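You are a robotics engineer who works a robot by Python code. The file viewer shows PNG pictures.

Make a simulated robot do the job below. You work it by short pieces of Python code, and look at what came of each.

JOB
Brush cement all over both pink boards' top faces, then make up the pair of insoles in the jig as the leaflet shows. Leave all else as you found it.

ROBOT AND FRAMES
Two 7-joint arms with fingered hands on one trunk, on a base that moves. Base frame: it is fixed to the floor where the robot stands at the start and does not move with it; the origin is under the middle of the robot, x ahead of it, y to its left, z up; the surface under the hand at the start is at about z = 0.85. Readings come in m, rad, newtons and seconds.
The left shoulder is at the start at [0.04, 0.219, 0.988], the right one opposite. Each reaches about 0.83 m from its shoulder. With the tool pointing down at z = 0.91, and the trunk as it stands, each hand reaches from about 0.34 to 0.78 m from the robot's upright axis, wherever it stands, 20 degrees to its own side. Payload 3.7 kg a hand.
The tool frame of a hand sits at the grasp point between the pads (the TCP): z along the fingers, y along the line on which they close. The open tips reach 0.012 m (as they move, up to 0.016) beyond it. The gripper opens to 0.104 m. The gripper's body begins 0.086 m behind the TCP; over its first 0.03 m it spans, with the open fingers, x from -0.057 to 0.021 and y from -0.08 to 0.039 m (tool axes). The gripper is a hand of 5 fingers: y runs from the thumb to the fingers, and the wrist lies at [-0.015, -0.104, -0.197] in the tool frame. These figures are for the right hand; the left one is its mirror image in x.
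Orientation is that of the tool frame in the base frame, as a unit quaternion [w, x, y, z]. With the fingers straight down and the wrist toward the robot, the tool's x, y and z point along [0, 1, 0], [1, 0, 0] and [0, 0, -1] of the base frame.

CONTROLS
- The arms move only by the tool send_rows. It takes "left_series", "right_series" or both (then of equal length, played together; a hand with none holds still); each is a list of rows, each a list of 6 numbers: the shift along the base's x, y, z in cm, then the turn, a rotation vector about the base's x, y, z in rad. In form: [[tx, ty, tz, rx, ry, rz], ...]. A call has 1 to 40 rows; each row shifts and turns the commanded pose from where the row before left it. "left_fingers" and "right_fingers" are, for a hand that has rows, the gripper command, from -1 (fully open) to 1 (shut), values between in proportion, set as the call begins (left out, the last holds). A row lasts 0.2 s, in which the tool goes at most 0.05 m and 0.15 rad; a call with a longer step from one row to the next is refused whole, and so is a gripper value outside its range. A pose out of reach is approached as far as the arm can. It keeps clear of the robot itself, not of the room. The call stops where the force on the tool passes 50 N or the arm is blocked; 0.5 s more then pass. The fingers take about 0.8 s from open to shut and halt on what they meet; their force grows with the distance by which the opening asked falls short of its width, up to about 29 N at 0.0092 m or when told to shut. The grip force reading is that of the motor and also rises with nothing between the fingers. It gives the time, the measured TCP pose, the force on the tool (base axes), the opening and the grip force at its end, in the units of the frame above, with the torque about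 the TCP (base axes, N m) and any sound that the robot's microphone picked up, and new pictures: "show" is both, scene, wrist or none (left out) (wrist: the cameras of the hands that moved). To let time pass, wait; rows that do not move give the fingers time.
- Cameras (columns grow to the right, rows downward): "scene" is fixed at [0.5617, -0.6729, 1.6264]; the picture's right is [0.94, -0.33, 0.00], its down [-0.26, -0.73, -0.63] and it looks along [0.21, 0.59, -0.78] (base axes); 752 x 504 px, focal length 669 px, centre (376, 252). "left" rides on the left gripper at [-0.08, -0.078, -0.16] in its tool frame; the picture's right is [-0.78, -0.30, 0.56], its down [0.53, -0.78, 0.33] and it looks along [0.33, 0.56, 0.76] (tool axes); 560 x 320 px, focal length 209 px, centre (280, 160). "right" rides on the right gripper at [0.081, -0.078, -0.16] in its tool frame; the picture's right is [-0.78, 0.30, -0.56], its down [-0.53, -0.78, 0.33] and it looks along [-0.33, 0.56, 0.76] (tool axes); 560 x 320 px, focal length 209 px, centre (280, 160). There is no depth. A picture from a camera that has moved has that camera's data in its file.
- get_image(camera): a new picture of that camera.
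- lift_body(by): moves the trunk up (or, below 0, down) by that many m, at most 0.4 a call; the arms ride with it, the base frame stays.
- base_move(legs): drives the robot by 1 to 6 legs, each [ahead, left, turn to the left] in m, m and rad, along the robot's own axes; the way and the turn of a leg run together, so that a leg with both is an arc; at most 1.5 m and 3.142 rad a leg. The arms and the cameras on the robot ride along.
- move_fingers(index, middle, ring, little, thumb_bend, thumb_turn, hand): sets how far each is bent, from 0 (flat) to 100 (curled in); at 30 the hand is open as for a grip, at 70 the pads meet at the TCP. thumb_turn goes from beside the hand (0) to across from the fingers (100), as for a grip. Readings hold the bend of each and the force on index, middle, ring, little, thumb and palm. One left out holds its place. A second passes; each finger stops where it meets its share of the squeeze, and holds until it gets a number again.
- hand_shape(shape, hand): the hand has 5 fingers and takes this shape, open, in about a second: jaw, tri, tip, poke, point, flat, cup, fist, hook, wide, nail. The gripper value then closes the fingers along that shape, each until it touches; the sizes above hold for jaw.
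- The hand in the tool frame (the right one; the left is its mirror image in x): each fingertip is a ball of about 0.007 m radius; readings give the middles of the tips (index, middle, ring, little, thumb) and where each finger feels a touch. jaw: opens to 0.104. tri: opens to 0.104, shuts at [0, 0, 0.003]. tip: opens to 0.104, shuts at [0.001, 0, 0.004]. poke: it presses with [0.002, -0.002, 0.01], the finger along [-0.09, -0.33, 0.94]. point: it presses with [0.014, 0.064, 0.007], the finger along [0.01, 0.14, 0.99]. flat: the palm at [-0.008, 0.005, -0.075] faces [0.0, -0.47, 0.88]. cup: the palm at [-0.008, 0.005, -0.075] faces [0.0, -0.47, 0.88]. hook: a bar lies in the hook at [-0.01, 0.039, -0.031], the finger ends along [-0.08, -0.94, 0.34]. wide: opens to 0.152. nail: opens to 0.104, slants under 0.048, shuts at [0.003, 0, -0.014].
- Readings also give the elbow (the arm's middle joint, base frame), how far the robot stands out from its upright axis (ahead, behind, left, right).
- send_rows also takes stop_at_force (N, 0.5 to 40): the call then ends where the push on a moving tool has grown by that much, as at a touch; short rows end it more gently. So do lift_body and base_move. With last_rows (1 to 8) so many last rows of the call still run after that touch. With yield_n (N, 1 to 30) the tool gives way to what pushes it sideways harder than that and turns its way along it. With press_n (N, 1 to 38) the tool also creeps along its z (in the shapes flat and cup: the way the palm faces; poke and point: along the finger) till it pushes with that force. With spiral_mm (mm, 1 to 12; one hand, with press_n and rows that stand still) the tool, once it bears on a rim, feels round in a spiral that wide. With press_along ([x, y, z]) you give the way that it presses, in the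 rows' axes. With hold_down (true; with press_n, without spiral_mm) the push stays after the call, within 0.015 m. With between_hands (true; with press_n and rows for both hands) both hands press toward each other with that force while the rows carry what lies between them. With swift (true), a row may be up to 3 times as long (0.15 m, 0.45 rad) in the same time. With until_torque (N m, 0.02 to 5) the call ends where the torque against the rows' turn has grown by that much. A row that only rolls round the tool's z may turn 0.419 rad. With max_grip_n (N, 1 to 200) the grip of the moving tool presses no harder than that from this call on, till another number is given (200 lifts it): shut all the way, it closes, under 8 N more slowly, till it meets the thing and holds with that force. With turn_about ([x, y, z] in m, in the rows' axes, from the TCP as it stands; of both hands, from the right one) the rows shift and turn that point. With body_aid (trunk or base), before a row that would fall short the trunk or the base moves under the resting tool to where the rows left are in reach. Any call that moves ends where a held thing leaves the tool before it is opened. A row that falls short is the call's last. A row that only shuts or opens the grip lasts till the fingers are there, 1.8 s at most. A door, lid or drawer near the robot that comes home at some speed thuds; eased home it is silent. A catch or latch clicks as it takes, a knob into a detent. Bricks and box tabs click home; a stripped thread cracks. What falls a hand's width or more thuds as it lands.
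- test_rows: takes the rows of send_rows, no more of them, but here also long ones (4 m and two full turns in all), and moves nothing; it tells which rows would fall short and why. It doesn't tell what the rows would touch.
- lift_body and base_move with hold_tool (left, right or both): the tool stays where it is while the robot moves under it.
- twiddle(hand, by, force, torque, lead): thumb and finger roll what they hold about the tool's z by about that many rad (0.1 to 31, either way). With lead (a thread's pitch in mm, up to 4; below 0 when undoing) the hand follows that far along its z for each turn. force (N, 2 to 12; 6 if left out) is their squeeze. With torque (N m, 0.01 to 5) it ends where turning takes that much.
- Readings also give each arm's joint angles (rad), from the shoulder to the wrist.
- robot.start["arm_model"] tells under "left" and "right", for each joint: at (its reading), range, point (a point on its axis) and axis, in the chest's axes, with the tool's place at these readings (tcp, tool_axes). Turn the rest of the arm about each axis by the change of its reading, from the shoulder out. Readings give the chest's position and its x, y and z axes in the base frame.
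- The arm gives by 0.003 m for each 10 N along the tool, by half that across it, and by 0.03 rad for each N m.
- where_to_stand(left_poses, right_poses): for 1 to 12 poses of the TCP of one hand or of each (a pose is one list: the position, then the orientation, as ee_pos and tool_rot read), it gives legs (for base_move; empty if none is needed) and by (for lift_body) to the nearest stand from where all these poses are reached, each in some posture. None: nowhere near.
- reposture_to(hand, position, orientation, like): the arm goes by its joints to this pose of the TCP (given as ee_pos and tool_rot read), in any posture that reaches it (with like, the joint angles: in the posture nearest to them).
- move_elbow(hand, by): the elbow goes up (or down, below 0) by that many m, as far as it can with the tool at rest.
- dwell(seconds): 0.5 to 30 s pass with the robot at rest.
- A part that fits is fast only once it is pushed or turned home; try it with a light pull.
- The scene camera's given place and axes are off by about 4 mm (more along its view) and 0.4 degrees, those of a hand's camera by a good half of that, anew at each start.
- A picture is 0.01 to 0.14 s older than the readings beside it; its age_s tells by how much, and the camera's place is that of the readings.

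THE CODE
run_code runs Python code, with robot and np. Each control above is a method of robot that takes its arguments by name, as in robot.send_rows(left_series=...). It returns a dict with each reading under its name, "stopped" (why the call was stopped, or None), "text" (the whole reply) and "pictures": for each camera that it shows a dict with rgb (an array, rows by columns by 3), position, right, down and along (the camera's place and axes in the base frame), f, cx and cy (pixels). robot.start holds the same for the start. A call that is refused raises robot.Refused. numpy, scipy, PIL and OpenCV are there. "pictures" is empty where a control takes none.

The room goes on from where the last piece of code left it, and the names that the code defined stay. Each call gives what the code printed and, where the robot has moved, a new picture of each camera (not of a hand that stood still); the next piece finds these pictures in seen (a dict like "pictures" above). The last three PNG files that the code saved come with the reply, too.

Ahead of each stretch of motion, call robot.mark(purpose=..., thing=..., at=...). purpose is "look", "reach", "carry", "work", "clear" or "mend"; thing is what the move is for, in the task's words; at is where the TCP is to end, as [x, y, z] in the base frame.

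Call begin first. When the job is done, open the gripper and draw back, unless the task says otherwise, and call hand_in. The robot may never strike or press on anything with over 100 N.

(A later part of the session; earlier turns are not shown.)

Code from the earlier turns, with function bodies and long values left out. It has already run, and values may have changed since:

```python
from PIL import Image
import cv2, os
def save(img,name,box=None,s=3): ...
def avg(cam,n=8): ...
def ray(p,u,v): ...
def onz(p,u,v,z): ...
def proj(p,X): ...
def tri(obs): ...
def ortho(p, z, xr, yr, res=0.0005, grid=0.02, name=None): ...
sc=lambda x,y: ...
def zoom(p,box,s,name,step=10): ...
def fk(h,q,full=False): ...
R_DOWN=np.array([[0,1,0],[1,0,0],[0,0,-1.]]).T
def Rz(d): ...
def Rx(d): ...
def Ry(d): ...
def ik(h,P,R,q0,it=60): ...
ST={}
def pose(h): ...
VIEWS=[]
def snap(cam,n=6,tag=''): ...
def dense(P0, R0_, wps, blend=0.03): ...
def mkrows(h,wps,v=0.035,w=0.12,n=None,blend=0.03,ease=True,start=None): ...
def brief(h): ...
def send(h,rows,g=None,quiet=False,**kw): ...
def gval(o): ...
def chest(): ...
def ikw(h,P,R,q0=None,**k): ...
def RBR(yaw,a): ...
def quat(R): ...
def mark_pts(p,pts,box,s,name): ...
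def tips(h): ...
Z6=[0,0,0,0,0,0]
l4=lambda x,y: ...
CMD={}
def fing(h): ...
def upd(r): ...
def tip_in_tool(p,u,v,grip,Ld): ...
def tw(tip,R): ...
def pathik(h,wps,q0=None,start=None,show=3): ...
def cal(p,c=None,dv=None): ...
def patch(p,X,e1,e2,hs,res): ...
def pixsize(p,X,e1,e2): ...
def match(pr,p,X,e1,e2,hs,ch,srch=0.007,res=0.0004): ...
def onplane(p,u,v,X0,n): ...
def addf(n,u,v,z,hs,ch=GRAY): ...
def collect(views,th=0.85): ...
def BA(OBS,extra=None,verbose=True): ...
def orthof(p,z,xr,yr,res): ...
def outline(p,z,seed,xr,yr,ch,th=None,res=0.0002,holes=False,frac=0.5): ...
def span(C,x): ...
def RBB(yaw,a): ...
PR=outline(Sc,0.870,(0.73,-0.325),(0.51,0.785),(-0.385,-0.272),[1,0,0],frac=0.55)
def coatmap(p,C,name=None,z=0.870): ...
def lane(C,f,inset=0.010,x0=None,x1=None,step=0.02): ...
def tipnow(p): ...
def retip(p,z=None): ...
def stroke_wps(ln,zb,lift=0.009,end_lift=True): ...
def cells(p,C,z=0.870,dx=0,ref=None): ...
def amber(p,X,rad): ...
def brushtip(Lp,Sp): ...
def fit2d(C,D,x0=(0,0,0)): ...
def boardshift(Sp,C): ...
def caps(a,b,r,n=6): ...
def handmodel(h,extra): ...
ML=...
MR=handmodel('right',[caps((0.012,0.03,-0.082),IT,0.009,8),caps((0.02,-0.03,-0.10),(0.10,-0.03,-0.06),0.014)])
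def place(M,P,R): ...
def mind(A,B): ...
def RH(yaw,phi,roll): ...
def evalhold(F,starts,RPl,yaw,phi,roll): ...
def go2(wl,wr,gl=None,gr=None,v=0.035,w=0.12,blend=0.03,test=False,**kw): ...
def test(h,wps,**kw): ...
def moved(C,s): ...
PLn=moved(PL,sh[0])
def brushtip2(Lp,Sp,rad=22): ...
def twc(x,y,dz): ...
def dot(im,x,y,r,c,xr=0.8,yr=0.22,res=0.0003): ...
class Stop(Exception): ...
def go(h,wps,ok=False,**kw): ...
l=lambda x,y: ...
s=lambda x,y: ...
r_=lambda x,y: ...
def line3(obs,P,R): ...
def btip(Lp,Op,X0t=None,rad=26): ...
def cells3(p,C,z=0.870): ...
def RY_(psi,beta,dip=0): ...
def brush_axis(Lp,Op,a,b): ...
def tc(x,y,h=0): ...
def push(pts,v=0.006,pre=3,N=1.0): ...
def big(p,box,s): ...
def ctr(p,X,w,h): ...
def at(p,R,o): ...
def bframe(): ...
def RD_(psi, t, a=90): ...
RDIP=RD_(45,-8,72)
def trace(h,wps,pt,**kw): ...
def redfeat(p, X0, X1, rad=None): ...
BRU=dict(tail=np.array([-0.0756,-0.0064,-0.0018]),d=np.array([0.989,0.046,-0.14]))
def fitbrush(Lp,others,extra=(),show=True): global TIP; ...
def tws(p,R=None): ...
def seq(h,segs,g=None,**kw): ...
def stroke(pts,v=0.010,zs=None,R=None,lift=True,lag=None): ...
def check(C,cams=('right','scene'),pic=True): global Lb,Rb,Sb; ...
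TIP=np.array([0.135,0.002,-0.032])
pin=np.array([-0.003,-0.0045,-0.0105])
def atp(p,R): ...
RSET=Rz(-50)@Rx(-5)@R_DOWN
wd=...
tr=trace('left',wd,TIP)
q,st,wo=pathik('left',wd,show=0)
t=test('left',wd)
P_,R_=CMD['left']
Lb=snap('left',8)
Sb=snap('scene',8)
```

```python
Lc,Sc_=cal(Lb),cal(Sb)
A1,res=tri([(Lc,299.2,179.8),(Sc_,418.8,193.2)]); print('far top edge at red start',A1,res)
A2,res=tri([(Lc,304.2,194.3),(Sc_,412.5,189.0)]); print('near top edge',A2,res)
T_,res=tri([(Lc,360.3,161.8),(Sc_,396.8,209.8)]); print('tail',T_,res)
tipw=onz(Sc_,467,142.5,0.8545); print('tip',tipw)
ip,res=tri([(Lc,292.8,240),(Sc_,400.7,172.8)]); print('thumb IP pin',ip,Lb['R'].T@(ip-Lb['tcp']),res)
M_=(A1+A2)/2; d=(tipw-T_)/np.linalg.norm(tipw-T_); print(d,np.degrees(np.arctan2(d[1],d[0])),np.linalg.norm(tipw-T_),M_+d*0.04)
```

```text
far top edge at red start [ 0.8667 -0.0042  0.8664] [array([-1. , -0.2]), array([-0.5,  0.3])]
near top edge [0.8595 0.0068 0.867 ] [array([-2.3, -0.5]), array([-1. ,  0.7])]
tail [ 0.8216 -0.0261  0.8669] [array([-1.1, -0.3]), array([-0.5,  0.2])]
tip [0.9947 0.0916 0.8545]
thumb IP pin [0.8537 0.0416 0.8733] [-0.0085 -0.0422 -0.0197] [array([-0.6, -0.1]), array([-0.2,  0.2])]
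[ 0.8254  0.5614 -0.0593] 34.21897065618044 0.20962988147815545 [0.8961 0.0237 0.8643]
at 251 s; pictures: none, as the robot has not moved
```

```python
def midtips(h='left'):
    t=tips(h); return (t[0]+t[4])/2
def servo(h,target,R,getp,tol=0.0007,n=2,v=0.004):
    for i in range(n):
        e=np.array(target)-getp()
        if np.abs(e).max()<tol: break
        P_,R_=CMD.get(h) or pose(h); go(h,[(P_+e,R if R is not None else R_)],v=v,quiet=True)
    return np.array(target)-getp()
RG=Rz(-54.5)@Rx(-3)@R_DOWN; mo=np.array([-0.0022,0,-0.0143]); tg=np.array([0.8952,0.0239,0.8605])
robot.mark(purpose='reach',thing='brush',at=list(map(float,tg-RG@mo)))
r=go('left',[(tg-RG@mo,RG)],v=0.006); print(tg-midtips())
if abs((tg-midtips())[2])>0.0009: print(servo('left',tg,RG,midtips,n=1))
r=send('left',[Z6]*7,g=1,max_grip_n=6); print(ST['left_touch'],ST['left_fingertips'][0],ST['left_fingertips'][4],midtips())
Lb=snap('left',6); zoom(Lb,(240,140,380,250),8,'z.png')
```

```text
t252.4 stop: None left P[0.8954 0.0213 0.8469] F[-0.5  0.1 -0.3] open 0.0260 grip 0.0 ff[0.0, 0.0, 0.0, 0.0, 0.1, 0.0] q[ 1.47  0.36 -1.43  0.58  1.94 -1.13 -0.84]
[ 0.0009  0.0025 -0.0015]
[-0.0012 -0.0012  0.0013]
t255.5 stop: None left P[0.8975 0.0248 0.8442] F[ 0.4  0.6 -0.7] open 0.0098 grip 6.5 ff[5.6, 0.0, 0.0, 0.0, 5.5, 0.1] q[ 1.47  0.35 -1.43  0.56  1.94 -1.13 -0.86]
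[[-0.0047, 0.0064, -0.0142], None, None, None, [-0.003, -0.0078, -0.0163]] [-0.0036, 0.0115, -0.0147] [-0.0033, -0.0137, -0.016] [0.8948 0.0243 0.8597]
at 256 s; pictures: scene, left, z.png
```

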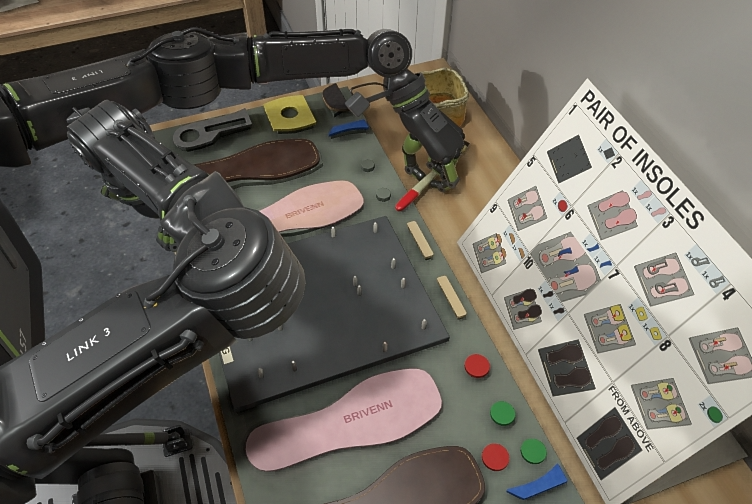

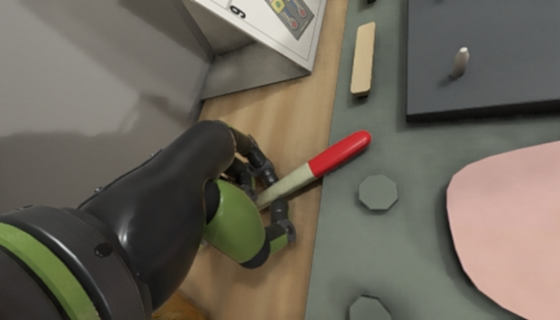

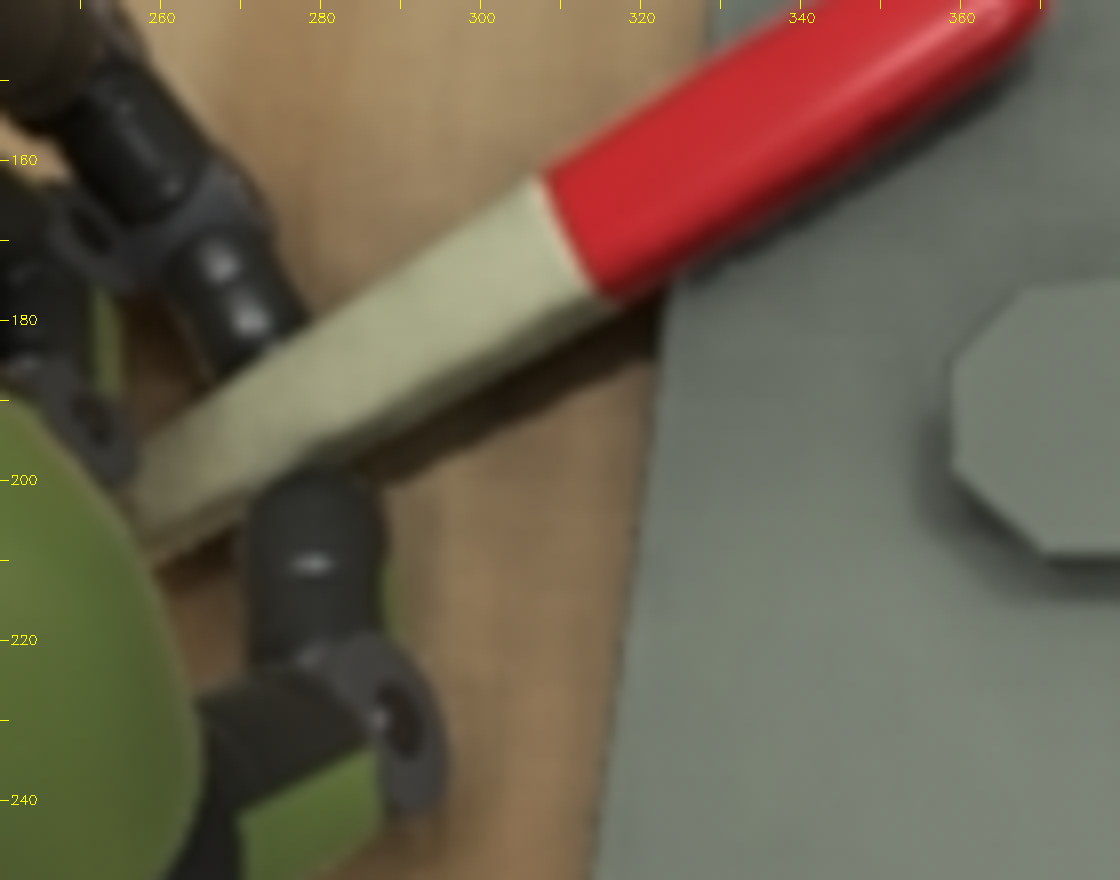

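```python
GR=np.array([-0.0035,-0.001,-0.0153]); P_,R_=pose('left')
dd=R_.T@np.array([0.8254,0.5614,-0.0593]); BRU.update(d=dd,tail=GR-dd*0.089); TIP=GR+dd*0.124; print(dd,TIP)
RDIP=RD_(45,-8,76)
print(min(place(ML,*tw((0.961,0.177,0.868),RDIP))[:,2]-ML[:,3]))
wd=[(P_+[0,0,0.03],R_),(P_+[-0.003,-0.005,0.095],Rz(-45)@Rx(-8)@R_DOWN),tw((0.958,0.14,0.955),RD_(15,-4,48)),tw((0.961,0.175,0.94),RDIP)]
tr=trace('left',wd,TIP); print(np.round(tr[tr[:,1]>0.10],3).tolist()); t=test('left',wd)
assert 'every row' in t and tr[(tr[:,1]>0.115)][:,2].min()>0.928
robot.mark(purpose='carry',thing='brush to the cement pot',at=list(map(float,wd[-1][0])))
r=go('left',wd,g=1,max_grip_n=11,pre=1,blend=0.02); print(ST['left_touch'],ST['left_fingertips'][0],ST['left_fingertips'][4],ST['left_elbow'])
Lb=snap('left',4); Sb=snap('scene',6); P_,R_=pose('left'); print(proj(cal(Sb),P_+R_@TIP))
zoom(Sb,(370,0,520,150),6,'z2.png'); zoom(Lb,(230,110,400,260),5,'z.png')
```

```text
[ 0.9998  0.0164 -0.002 ] [ 0.1205  0.001  -0.0155]
0.9338331049022393
[[0.986, 0.106, 0.933], [0.983, 0.115, 0.939], [0.98, 0.124, 0.941], [0.977, 0.131, 0.942], [0.975, 0.138, 0.944], [0.972, 0.142, 0.945], [0.969, 0.145, 0.946], [0.966, 0.147, 0.947], [0.964, 0.147, 0.949], [0.96, 0.146, 0.95], [0.956, 0.146, 0.951], [0.954, 0.147, 0.951], [0.955, 0.151, 0.949], [0.955, 0.157, 0.946], [0.956, 0.163, 0.944], [0.958, 0.169, 0.941], [0.96, 0.173, 0.94], [0.961, 0.175, 0.94]]
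every row is in reach
t260.3 stop: None left P[0.9813 0.1315 1.0531] F[ 0.2 -0.2  1.3] open 0.0083 grip 10.9 ff[9.7, 0.1, 0.1, 0.0, 9.5, 0.1] q[ 1.44  0.82 -1.35  1.26  0.46 -0.38  2.31]
[[-0.0035, 0.0063, -0.0147], None, None, None, [-0.0029, -0.0081, -0.015]] [-0.005, 0.0103, -0.014] [-0.0033, -0.0137, -0.016] [0.4934, 0.2908, 1.0499]
[434.2199  76.8684]
at 260 s; pictures: scene, left, z2.png, z.png
```

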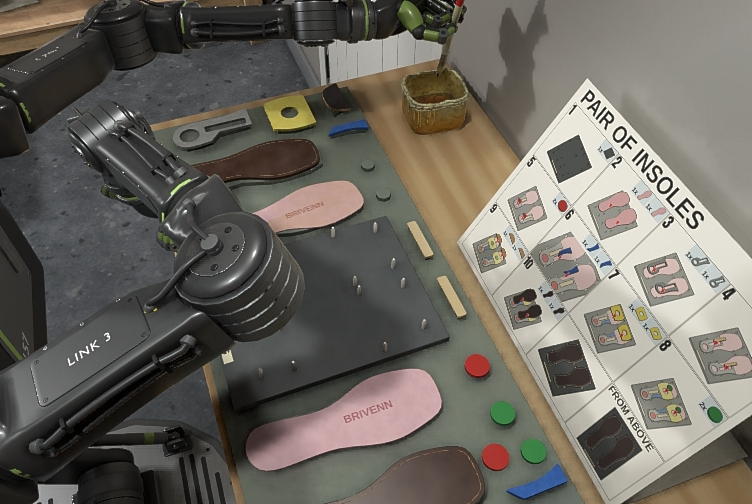

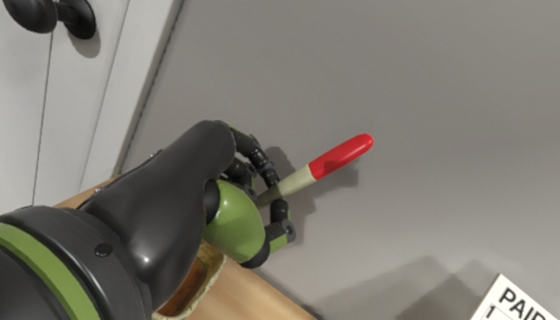

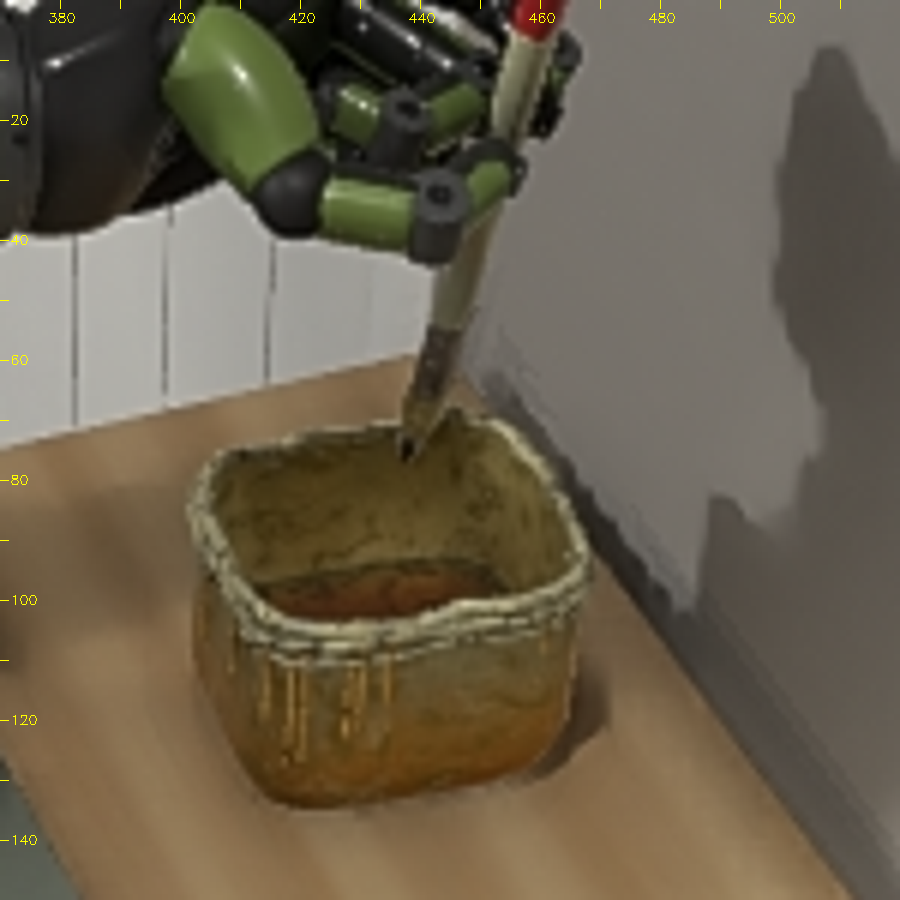

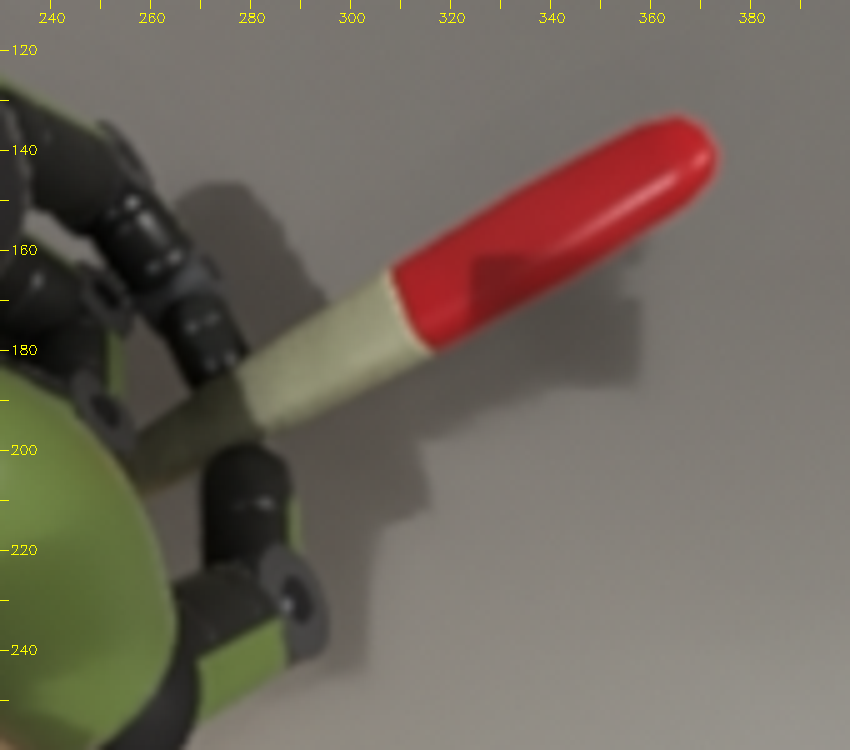

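```python
fitbrush(Lb,[],extra=[(cal(Sb),0.213,(437.7,76.7)),(cal(Sb),0.049,(459,6))])
robot.mark(purpose='work',thing='dip the brush in the cement',at=list(map(float,tw((0.961,0.175,0.869),RDIP)[0])))
r=go('left',[tw((0.961,0.175,0.869),RDIP)],v=0.02,post=1); P_,R_=pose('left'); print(P_+R_@TIP,ST['left_touch'])
Sb=snap('scene',3); zoom(Sb,(370,0,520,150),6,'z2.png')
r=go('left',[tw((0.961,0.175,0.94),RDIP)],v=0.025); print(ST['left_touch'])
Lb=snap('left',4); Sb=snap('scene',6); zoom(Sb,(370,0,520,150),6,'z3.png')
```

```text
obs [('scene', 0.213), ('scene', 0.049), ('left', 0.0255)] res [-0.1  0.3  0.5 -2.9 -0.4  1.3] 
tail [-0.0916 -0.0052 -0.0182] d [0.9983 0.0454 0.0357] TIP [ 0.121   0.0045 -0.0106] world [0.9671 0.1724 0.9395]
t261.8 stop: None left P[0.9757 0.1316 0.9821] F[ 0.   0.7 -0.2] open 0.0079 grip 10.9 ff[9.9, 0.1, 0.1, 0.0, 9.9, 0.1] q[ 1.2   0.8  -1.16  1.26  0.22 -0.33  2.4 ]
[0.9618 0.1727 0.8686] [[-0.0035, 0.0062, -0.0139], None, None, None, [-0.0041, -0.009, -0.0151]]
t263.0 stop: None left P[0.9739 0.1315 1.0545] F[-0.1 -0.1 -0.2] open 0.0079 grip 10.9 ff[10.1, 0.0, 0.1, 0.0, 9.9, 0.0] q[ 1.44  0.84 -1.33  1.3   0.46 -0.4   2.3 ]
[[-0.0042, 0.006, -0.0144], None, None, None, [-0.0042, -0.0089, -0.0149]]
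at 263 s; pictures: scene, left, z2.png, z3.png
```

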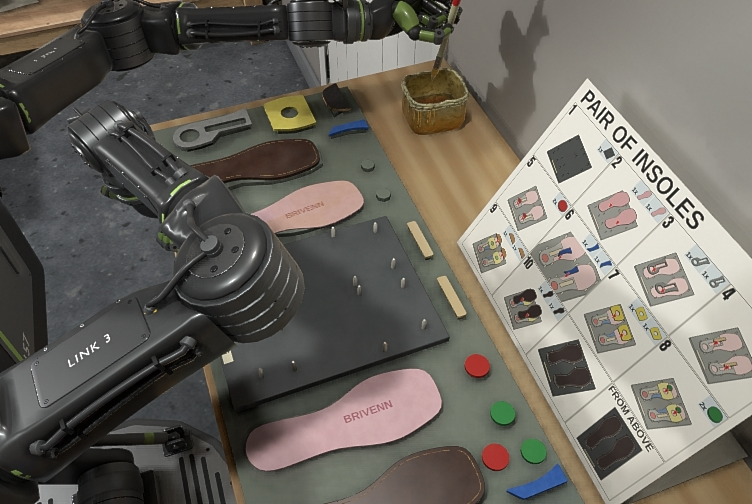

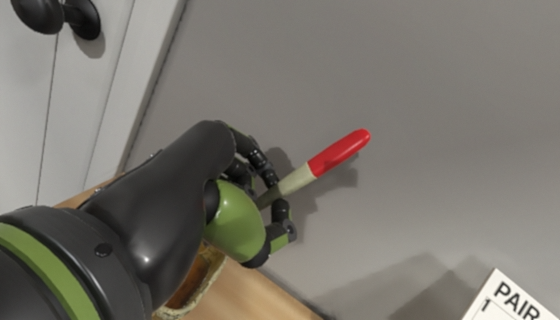

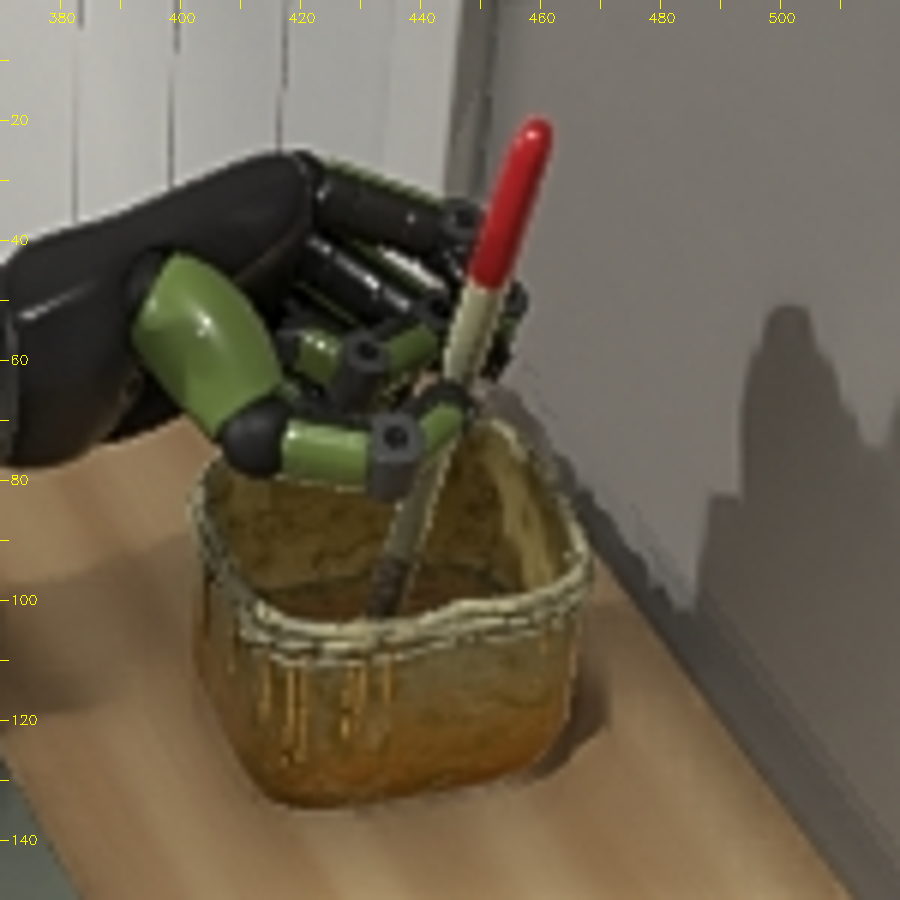

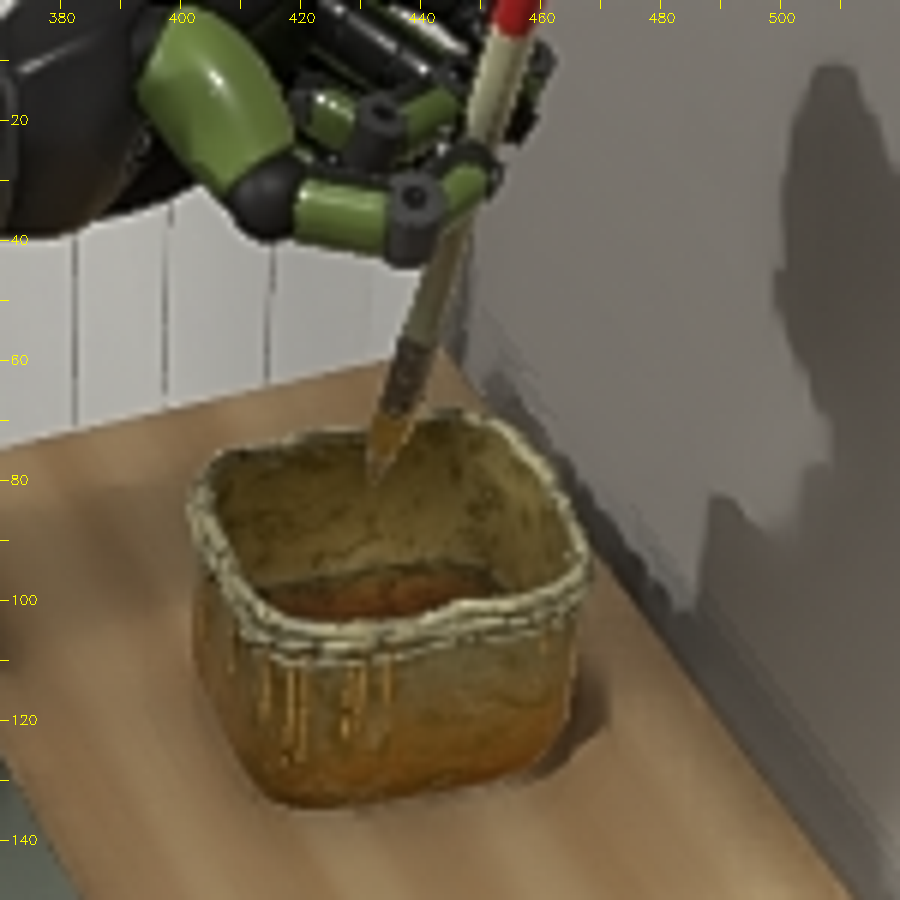

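```python
RST=RD_(2,28); TIP0=TIP.copy()
wd=[tw((0.86,0.13,0.945),RD_(30,8,82)),tw((0.66,0.05,0.915),RD_(5,26)),tw((0.565,0.022,0.888),RST)]
q,st,wo=pathik('left',wd,show=0); print(q,wo)
MRw=place(MR,*pose('right'))
print([round(mind(place(ML,*w_),MRw),3) for w_ in [wd[-1],tws((0.552,0.019,0.874)),tws((0.556,-0.013,0.874)),tws((0.575,-0.013,0.862))]])
print(min(place(ML,*tws((0.7,0.04,0.862)))[:,2]-ML[:,3])); t=test('left',wd); assert 'every row' in t
robot.mark(purpose='carry',thing='brush to the left pink board',at=list(map(float,wd[-1][0])))
r=go('left',wd); print(ST['left_elbow'],ST['left_touch'])
Lb=snap('left',6); Sb=snap('scene',6); Rb=snap('right',6); fitbrush(Lb,[Sb,Rb])
P_,R_=pose('left'); print(proj(cal(Rb),P_+R_@TIP))
zoom(Rb,(270,20,430,150),7,'z2.png')
```

```text
[ 1.2476  1.5202 -1.3534  2.2795  2.1329 -0.342   1.3042] (np.float64(1.731811629214517e-14), np.float64(0.23381273186302698))
[np.float64(0.058), np.float64(0.04), np.float64(0.032), np.float64(0.042)]
0.9050335012188946
every row is in reach
t266.2 stop: None left P[0.6209 0.0063 0.9938] F[-0.7  0.3  0.1] open 0.0078 grip 10.5 ff[10.1, 0.1, 0.0, 0.0, 9.8, 0.0] q[ 1.37  1.52 -1.51  2.29  2.13 -0.31  1.29]
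[0.2945, 0.3896, 1.0683] [[-0.0035, 0.0056, -0.013], None, None, None, [-0.0047, -0.0096, -0.0159]]
obs [('left', 0.0255), ('scene', 0.0255), ('right', 0.1945)] res [-0.   0.2  0.3 -0.3 -0.   0. ] 
tail [-0.0917 -0.0015 -0.0187] d [0.9993 0.0086 0.0359] TIP [ 0.1211  0.0003 -0.011 ] world [0.5601 0.0195 0.8893]
[314.7854  94.0552]
at 266 s; pictures: scene, left, z2.png
```

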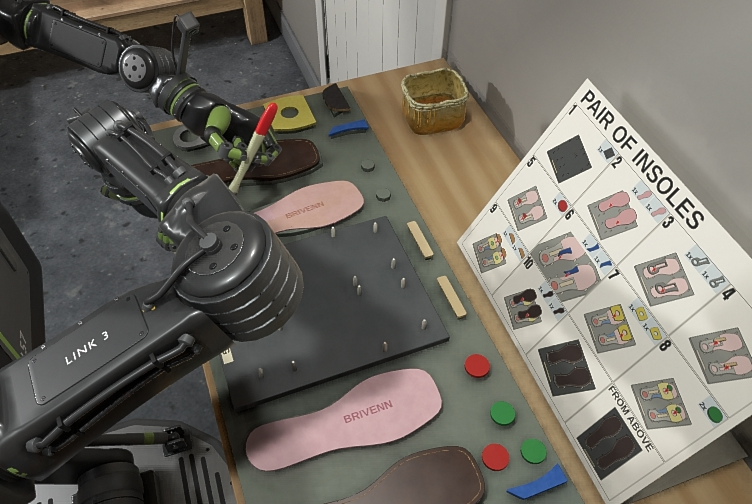

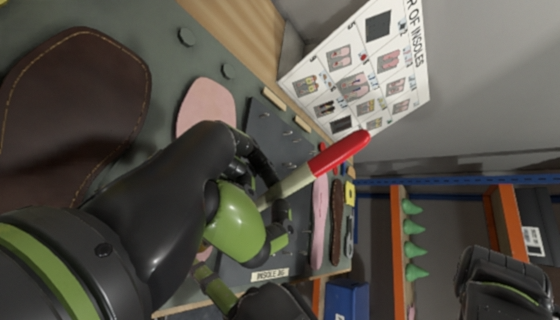

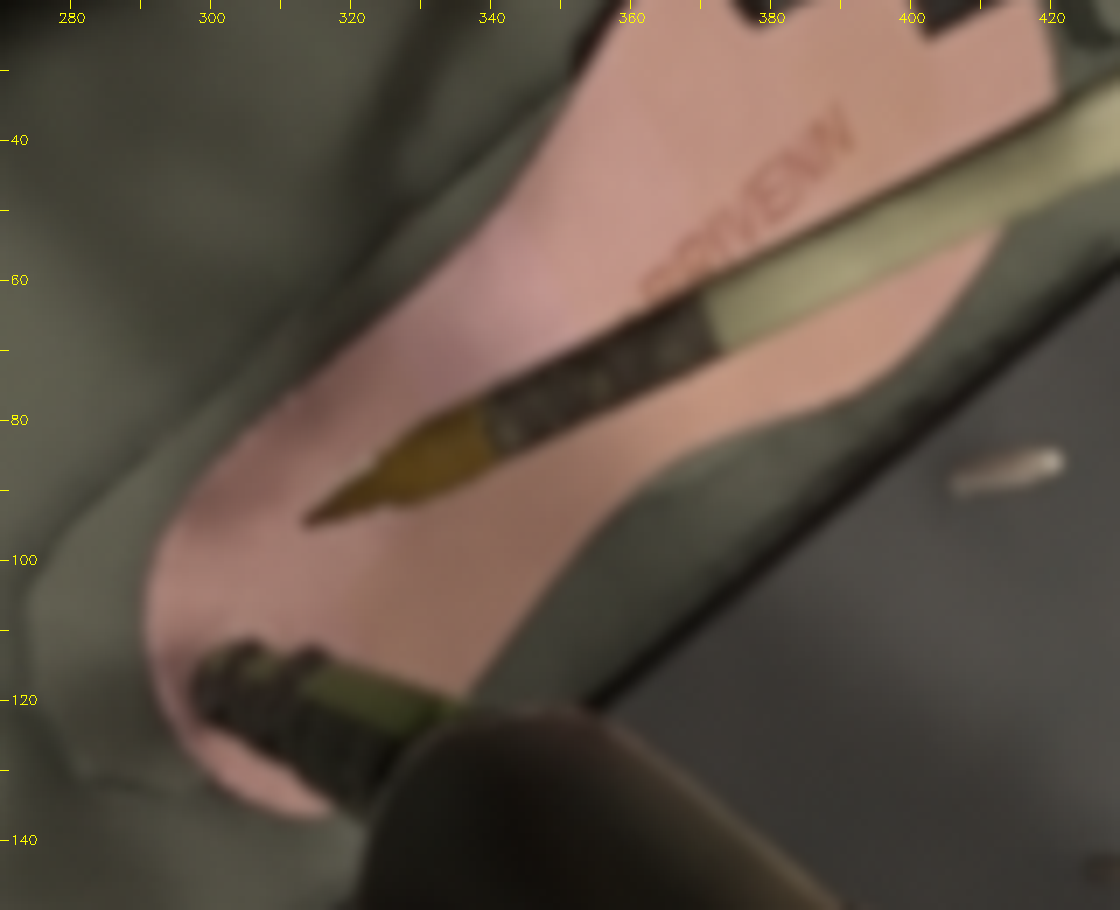

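```python
TIP0=TIP.copy(); ZT=0.873; ZS=0.8605; LAG=0.015
def stroke(pts,v=0.010,zs=None,R=None,lift=True,lag=None,hover=True):
    zs=ZS if zs is None else zs; lag=LAG if lag is None else lag; x0,y0=pts[0]; x1,y1=pts[-1]
    segs=[([tws((x0+0.02,y0,0.890),R),tws((x0-0.005,y0,ZT+0.005),R)] if hover else [tws((x0-0.005,y0,ZT+0.005),R)],dict(v=0.04,blend=0.012))]
    segs.append(([tws((x0-0.004,y0,ZT),R),tws((x0+lag+0.002,y0,zs),R)]+[tws((x+lag,y,zs),R) for x,y in pts[1:] if x>x0+0.006],dict(v=v,blend=0.006,ease=False)))
    if lift: segs.append(([tws((x1+lag-0.006,y1,ZT+0.003),R),tws((x1-0.002,y1,0.890),R)],dict(v=0.016,blend=0.005,ease=False)))
    return segs
ll=lane(PLn,1.0,inset=0.012,x0=0.552,x1=0.665); ll[0]=(0.551,0.0195); print(np.round(ll,3).tolist())
robot.mark(purpose='work',thing='brush cement on the left pink board',at=list(map(float,tws((0.68,0.04,ZS))[0])))
r=seq('left',stroke(ll,lift=False,hover=False,v=0.009)); print(ST['left_touch']); check(PLn)
```

```text
[[0.551, 0.02], [0.575, 0.023], [0.597, 0.025], [0.62, 0.027], [0.642, 0.033], [0.665, 0.042]]
t270.2 stop: None left P[0.7407 0.0257 0.9653] F[-0.9 -0.6  0.3] open 0.0080 grip 11.4 ff[10.1, 0.0, 0.0, 0.1, 10.5, 0.0] q[ 1.34  1.22 -1.48  1.81  2.44 -0.44  0.93]
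[[-0.0037, 0.0067, -0.0146], None, None, None, [-0.0045, -0.0099, -0.0149]]
obs [('left', 0.0255), ('scene', 0.0255), ('scene', 0.1945), ('right', 0.1945)] res [ 0.7 -0.6  0.1 -0.3 -0.3  1.2 -1.  -0. ] 
tail [-0.0916  0.0086 -0.0258] d [ 0.9875 -0.1104  0.1122] TIP [ 0.1187 -0.0149 -0.0019] world [0.6681 0.0292 0.8703]
[[0.077   nan 0.056 0.079   nan 0.057]
 [0.063 0.085 0.057 0.074 0.087 0.056]
 [0.06  0.064 0.075 0.28  0.063 0.083]
 [0.075   nan 0.076 0.077   nan 0.08 ]
 [0.039   nan 0.081 0.039   nan 0.03 ]
 [0.044   nan 0.082 0.02    nan 0.027]
 [0.038   nan 0.244 0.025   nan 0.028]]
right P[ 0.4667 -0.0387  0.9014] F[-0.6 -0.4  3.3] open 0.1436 grip 1.0 ff[3.8, 0.0, 0.0, 0.1, 0.0, 0.0] q[ 1.88 -0.1  -1.6   1.91  1.68 -1.49  1.6 ]
at 270 s; pictures: scene, left, c.png, z.png
```

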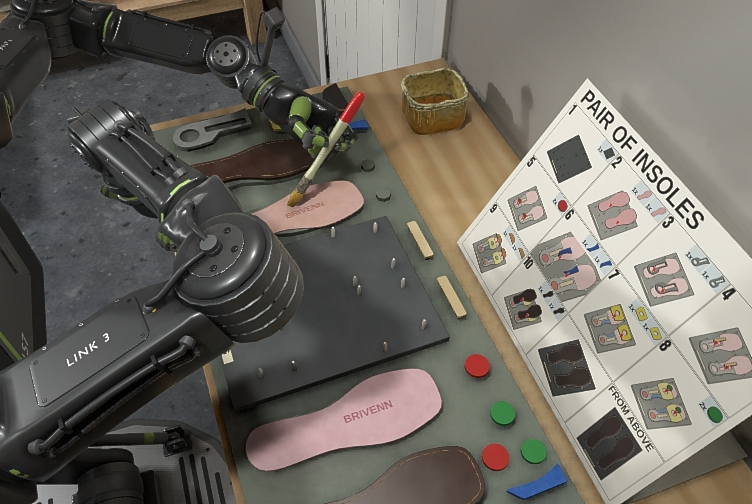

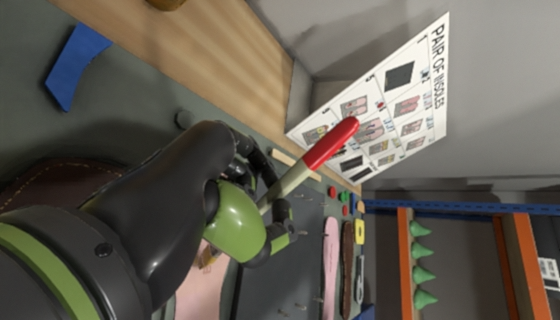

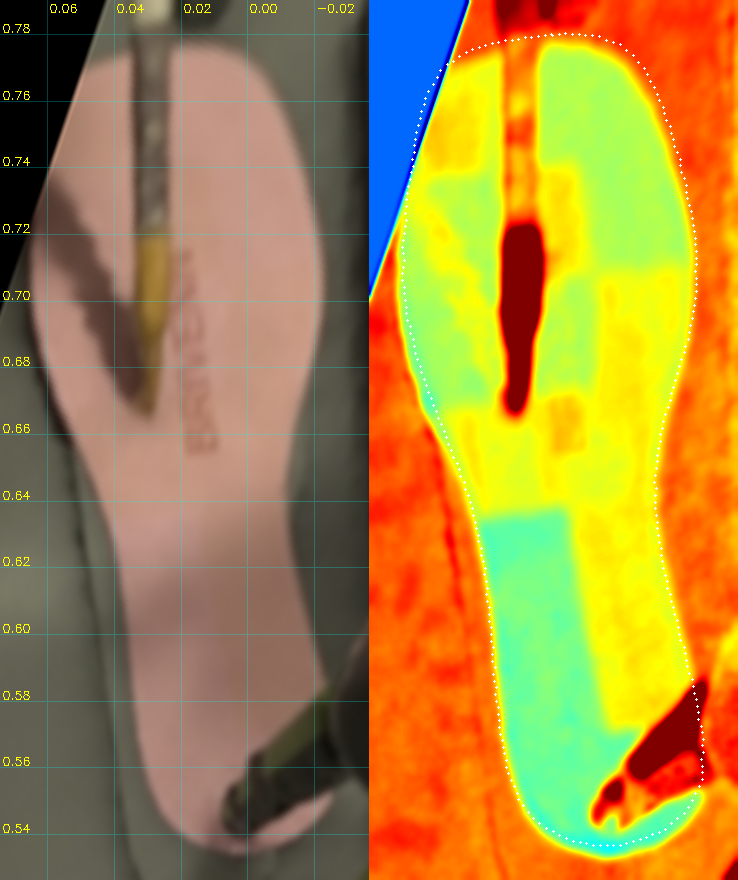

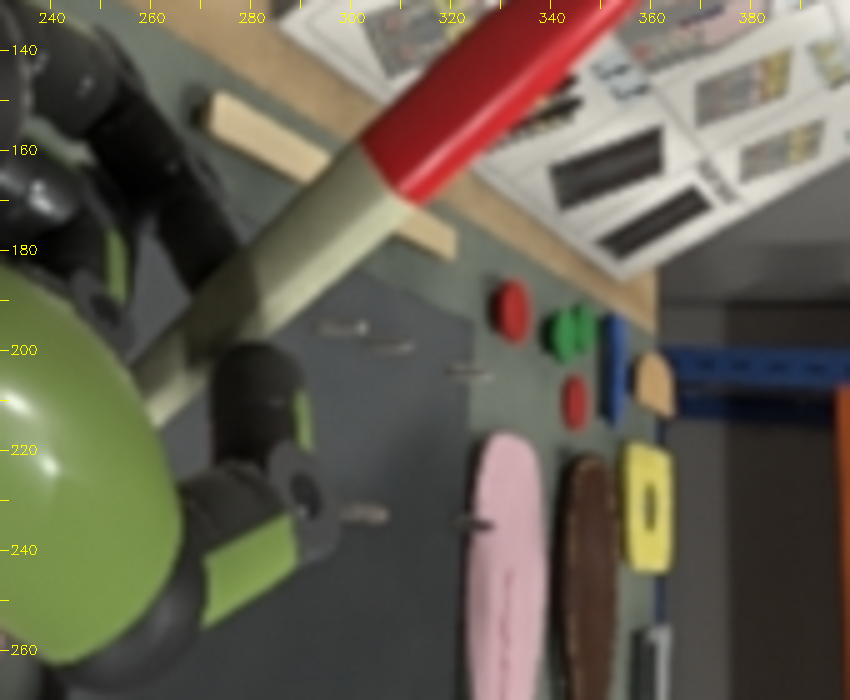

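```python
TIP0=np.array([0.1211,0.0003,-0.002]); ZT=0.871; ZS=0.8555; LAG=0.019
segs=[([tws((0.680+LAG,0.043,ZS)),tws((0.70+LAG,0.048,ZS)),tws((0.738+LAG,0.048,ZS))],dict(v=0.009,blend=0.006,ease=False)),
      ([tws((0.738+LAG-0.006,0.048,ZT+0.003)),tws((0.735,0.046,0.890))],dict(v=0.016,blend=0.005,ease=False))]
segs+=[([tws((0.585,0.022,0.890))],dict(v=0.04))]
r=seq('left',segs); print(ST['left_touch'])
Lb=snap('left',4); Sb=snap('scene',4); Rb=snap('right',6); fitbrush(Lb,[Sb,Rb]); print(np.round(np.c_[cells3(Rb,PLn)-0.028,cells3(Sb,PLn)+0.004],3))
```

```text
t274.0 stop: None left P[0.6452 0.0166 0.9964] F[-0.1  0.3  1. ] open 0.0080 grip 10.8 ff[10.9, 0.0, 0.0, 0.0, 10.8, 0.0] q[ 1.36  1.48 -1.46  2.2   2.21 -0.36  1.23]
[[-0.004, 0.0056, -0.0138], None, None, None, [-0.0017, -0.0081, -0.015]]
obs [('left', 0.0255), ('scene', 0.0255), ('right', 0.1945)] res [ 0.5 -0.2 -0.3 -0.  -0.4  0.2] 
tail [-0.0892 -0.0075 -0.0213] d [0.9933 0.0972 0.0628] TIP [ 0.1224  0.0132 -0.0079] world [0.5948 0.027  0.8843]
[[0.075   nan 0.058 0.079   nan 0.057]
 [0.08  0.19  0.057 0.083 0.088 0.058]
 [0.058 0.12  0.078 0.059 0.065 0.081]
 [0.074   nan 0.078 0.076   nan 0.08 ]
 [0.194   nan 0.08  0.041   nan 0.034]
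 [0.042   nan 0.082 0.021   nan 0.024]
 [0.037   nan 0.262 0.028   nan 0.026]]
at 274 s; pictures: scene, left
```

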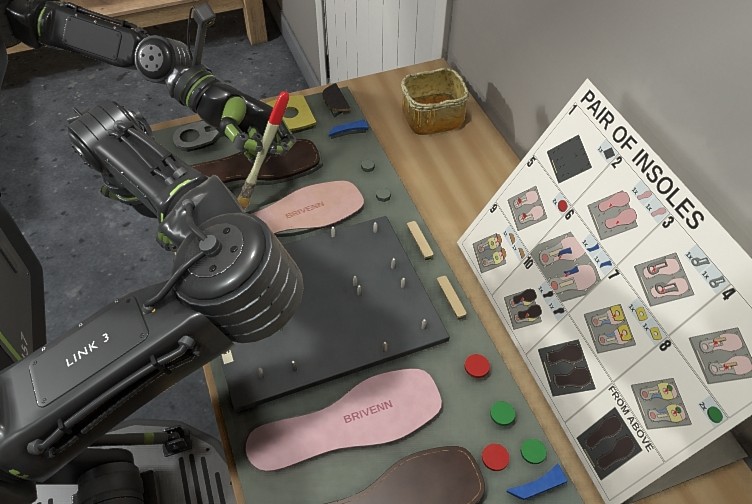

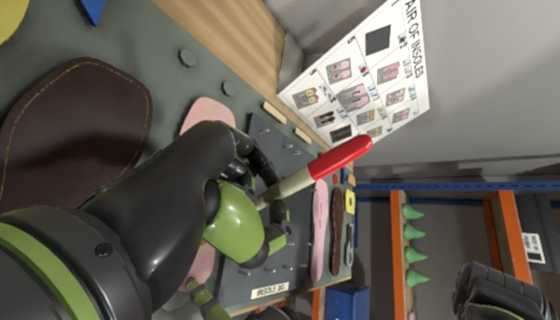

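```python
TIP0=np.array([0.1211,0.0003,-0.006]); ZS=0.8535; LAG=0.024
def stroke(pts,v=0.009,zs=None,R=None,lift=True,lag=None,hover=True):
    zs=ZS if zs is None else zs; lag=LAG if lag is None else lag; x0,y0=pts[0]; x1,y1=pts[-1]
    segs=[([tws((x0+0.012,y0,0.892),R),tws((x0-0.012,y0,ZT+0.010),R)] if hover else [tws((x0-0.012,y0,ZT+0.010),R)],dict(v=0.04,blend=0.012))]
    segs.append(([tws((x0-0.010,y0,ZT+0.005),R),tws((x0+lag+0.002,y0,zs),R)]+[tws((x+lag,y,zs),R) for x,y in pts[1:] if x>x0+0.006],dict(v=v,blend=0.006,ease=False)))
    if lift: segs.append(([tws((x1+lag-0.004,y1,ZT+0.004),R),tws((x1+0.008,y1,0.892),R)],dict(v=0.016,blend=0.005,ease=False)))
    return segs
ll=[(0.545,0.019),(0.57,0.0225),(0.62,0.027),(0.665,0.040),(0.705,0.046)]
sg=stroke(ll,hover=False); print(min(mind(place(ML,*w_),MRw) for s_,o in sg for w_ in s_), min(place(ML,*tws((0.7,0.04,ZS)))[:,2]-ML[:,3]))
r=seq('left',sg,g=1,max_grip_n=14); print(ST['left_touch']); check(PLn)
```

```text
0.031185242941552144 0.8946092559614265
t280.5 stop: None left P[0.7742 0.037  0.9975] F[ 0.5  0.7 -0.7] open 0.0077 grip 14.5 ff[14.6, 0.0, 0.0, 0.0, 14.4, 0.0] q[ 1.43  1.15 -1.47  1.67  2.45 -0.55  0.97]
[[-0.0032, 0.0062, -0.0144], None, None, None, [-0.0008, -0.0083, -0.0152]]
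obs [('left', 0.0255), ('scene', 0.0255), ('scene', 0.1945)] res [-0.2  0.5  0.7 -0.6 -0.1  0.1] 
tail [-0.0901 -0.0098 -0.0216] d [0.9919 0.1069 0.0693] TIP [ 0.1211  0.013  -0.0069] world [0.7241 0.0464 0.8866]
[[0.076   nan 0.056 0.081   nan 0.057]
 [0.09  0.083 0.057 0.092 0.086 0.058]
 [0.057 0.062 0.077 0.058 0.065 0.081]
 [0.073   nan 0.077 0.076   nan 0.078]
 [0.059   nan 0.081 0.062   nan 0.027]
 [0.089   nan 0.082 0.02    nan 0.023]
 [0.061   nan 0.253 0.028   nan 0.025]]
right P[ 0.4667 -0.0383  0.9013] F[-1.2 -0.1  4.6] open 0.1437 grip 2.4 ff[4.5, 0.1, 0.1, 0.0, 0.0, 0.0] q[ 1.88 -0.1  -1.6   1.9   1.68 -1.49  1.6 ]
at 280 s; pictures: scene, left, c.png, z.png
```

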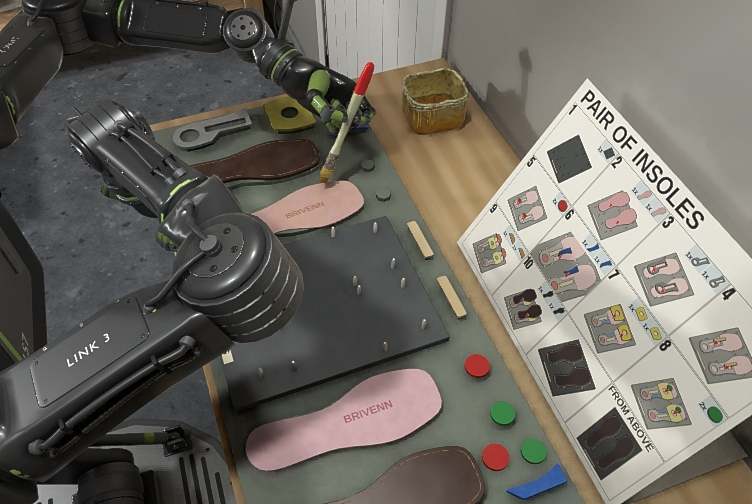

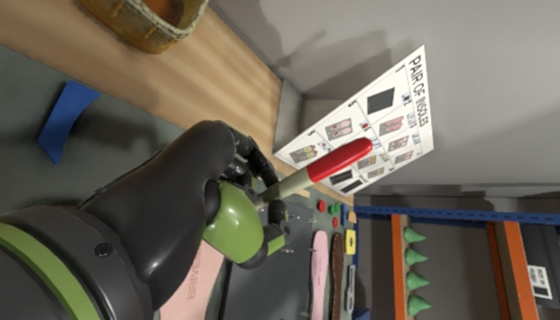

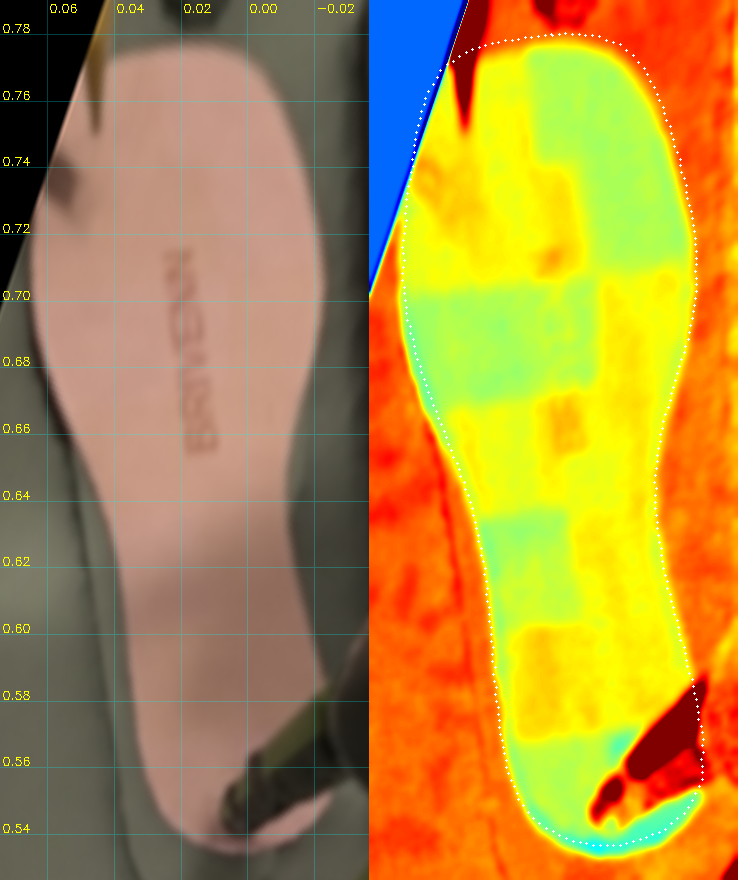

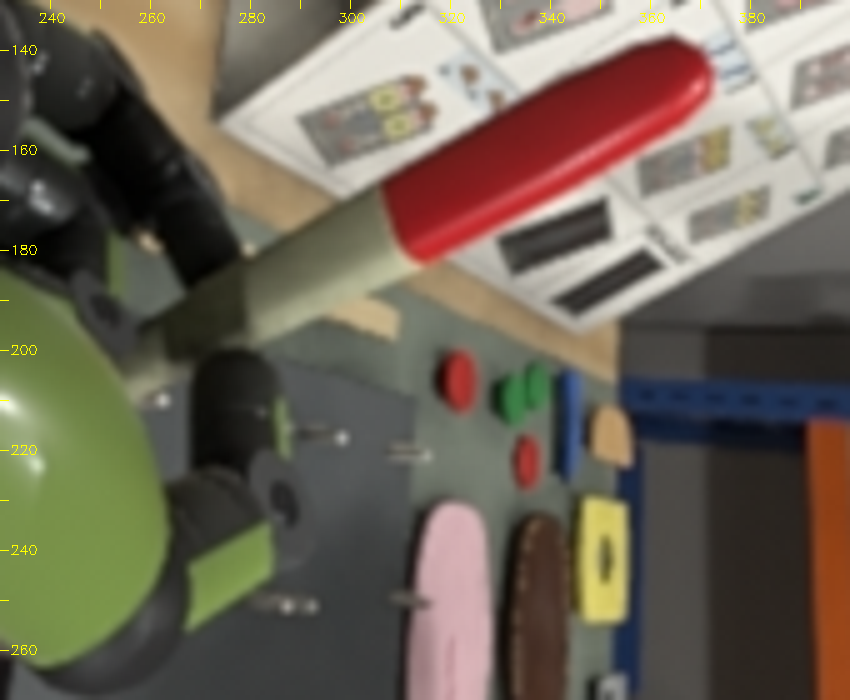

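```python
tiles=[]
ids=[i for i,v in enumerate(VIEWS) if v['cam']=='scene' and i>125]
for i in ids:
    Lv=[v for v in VIEWS[i-1:i+2] if v['cam']=='left']
    if not Lv: continue
    Lv=Lv[0]; X=Lv['tcp']+Lv['R']@np.array([0.115,0,-0.018]); u,v=proj(cal(VIEWS[i]),X); u=int(u);v=int(v)
    if v<22: continue
    t=big(VIEWS[i],(u-20,v-20,u+20,v+20),5); cv2.putText(t,str(i),(3,15),cv2.FONT_HERSHEY_SIMPLEX,0.5,(255,255,0),1); tiles.append(t)
while len(tiles)%6: tiles.append(np.zeros_like(tiles[0]))
Image.fromarray(np.vstack([np.hstack(tiles[k:k+6]) for k in range(0,len(tiles),6)])).save('t.png')
for x in np.arange(0.54,0.785,0.015): print(round(x,3),np.round(span(PLn,x),3) if x<PLn[:,0].max() else '',np.round(span(PR,x-0.016),3) if x-0.016<PR[:,0].max() else '')
```

```text
0.54 [-0.013  0.019] [-0.348 -0.319]
0.555 [-0.025  0.031] [-0.361 -0.306]
0.57 [-0.026  0.035] [-0.363 -0.305]
0.585 [-0.023  0.036] [-0.363 -0.306]
0.6 [-0.019  0.038] [-0.362 -0.308]
0.615 [-0.015  0.039] [-0.362 -0.309]
0.63 [-0.013  0.042] [-0.362 -0.309]
0.645 [-0.012  0.046] [-0.363 -0.308]
0.66 [-0.014  0.051] [-0.366 -0.303]
0.675 [-0.017  0.057] [-0.37  -0.296]
0.69 [-0.022  0.062] [-0.373 -0.29 ]
0.705 [-0.024  0.064] [-0.374 -0.287]
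0.72 [-0.024  0.064] [-0.373 -0.287]
0.735 [-0.021  0.062] [-0.37  -0.288]
0.75 [-0.017  0.06 ] [-0.366 -0.29 ]
0.765 [-0.011  0.055] [-0.36  -0.295]
0.78 [0.007 0.02 ]
at 280 s; pictures: t.png
```

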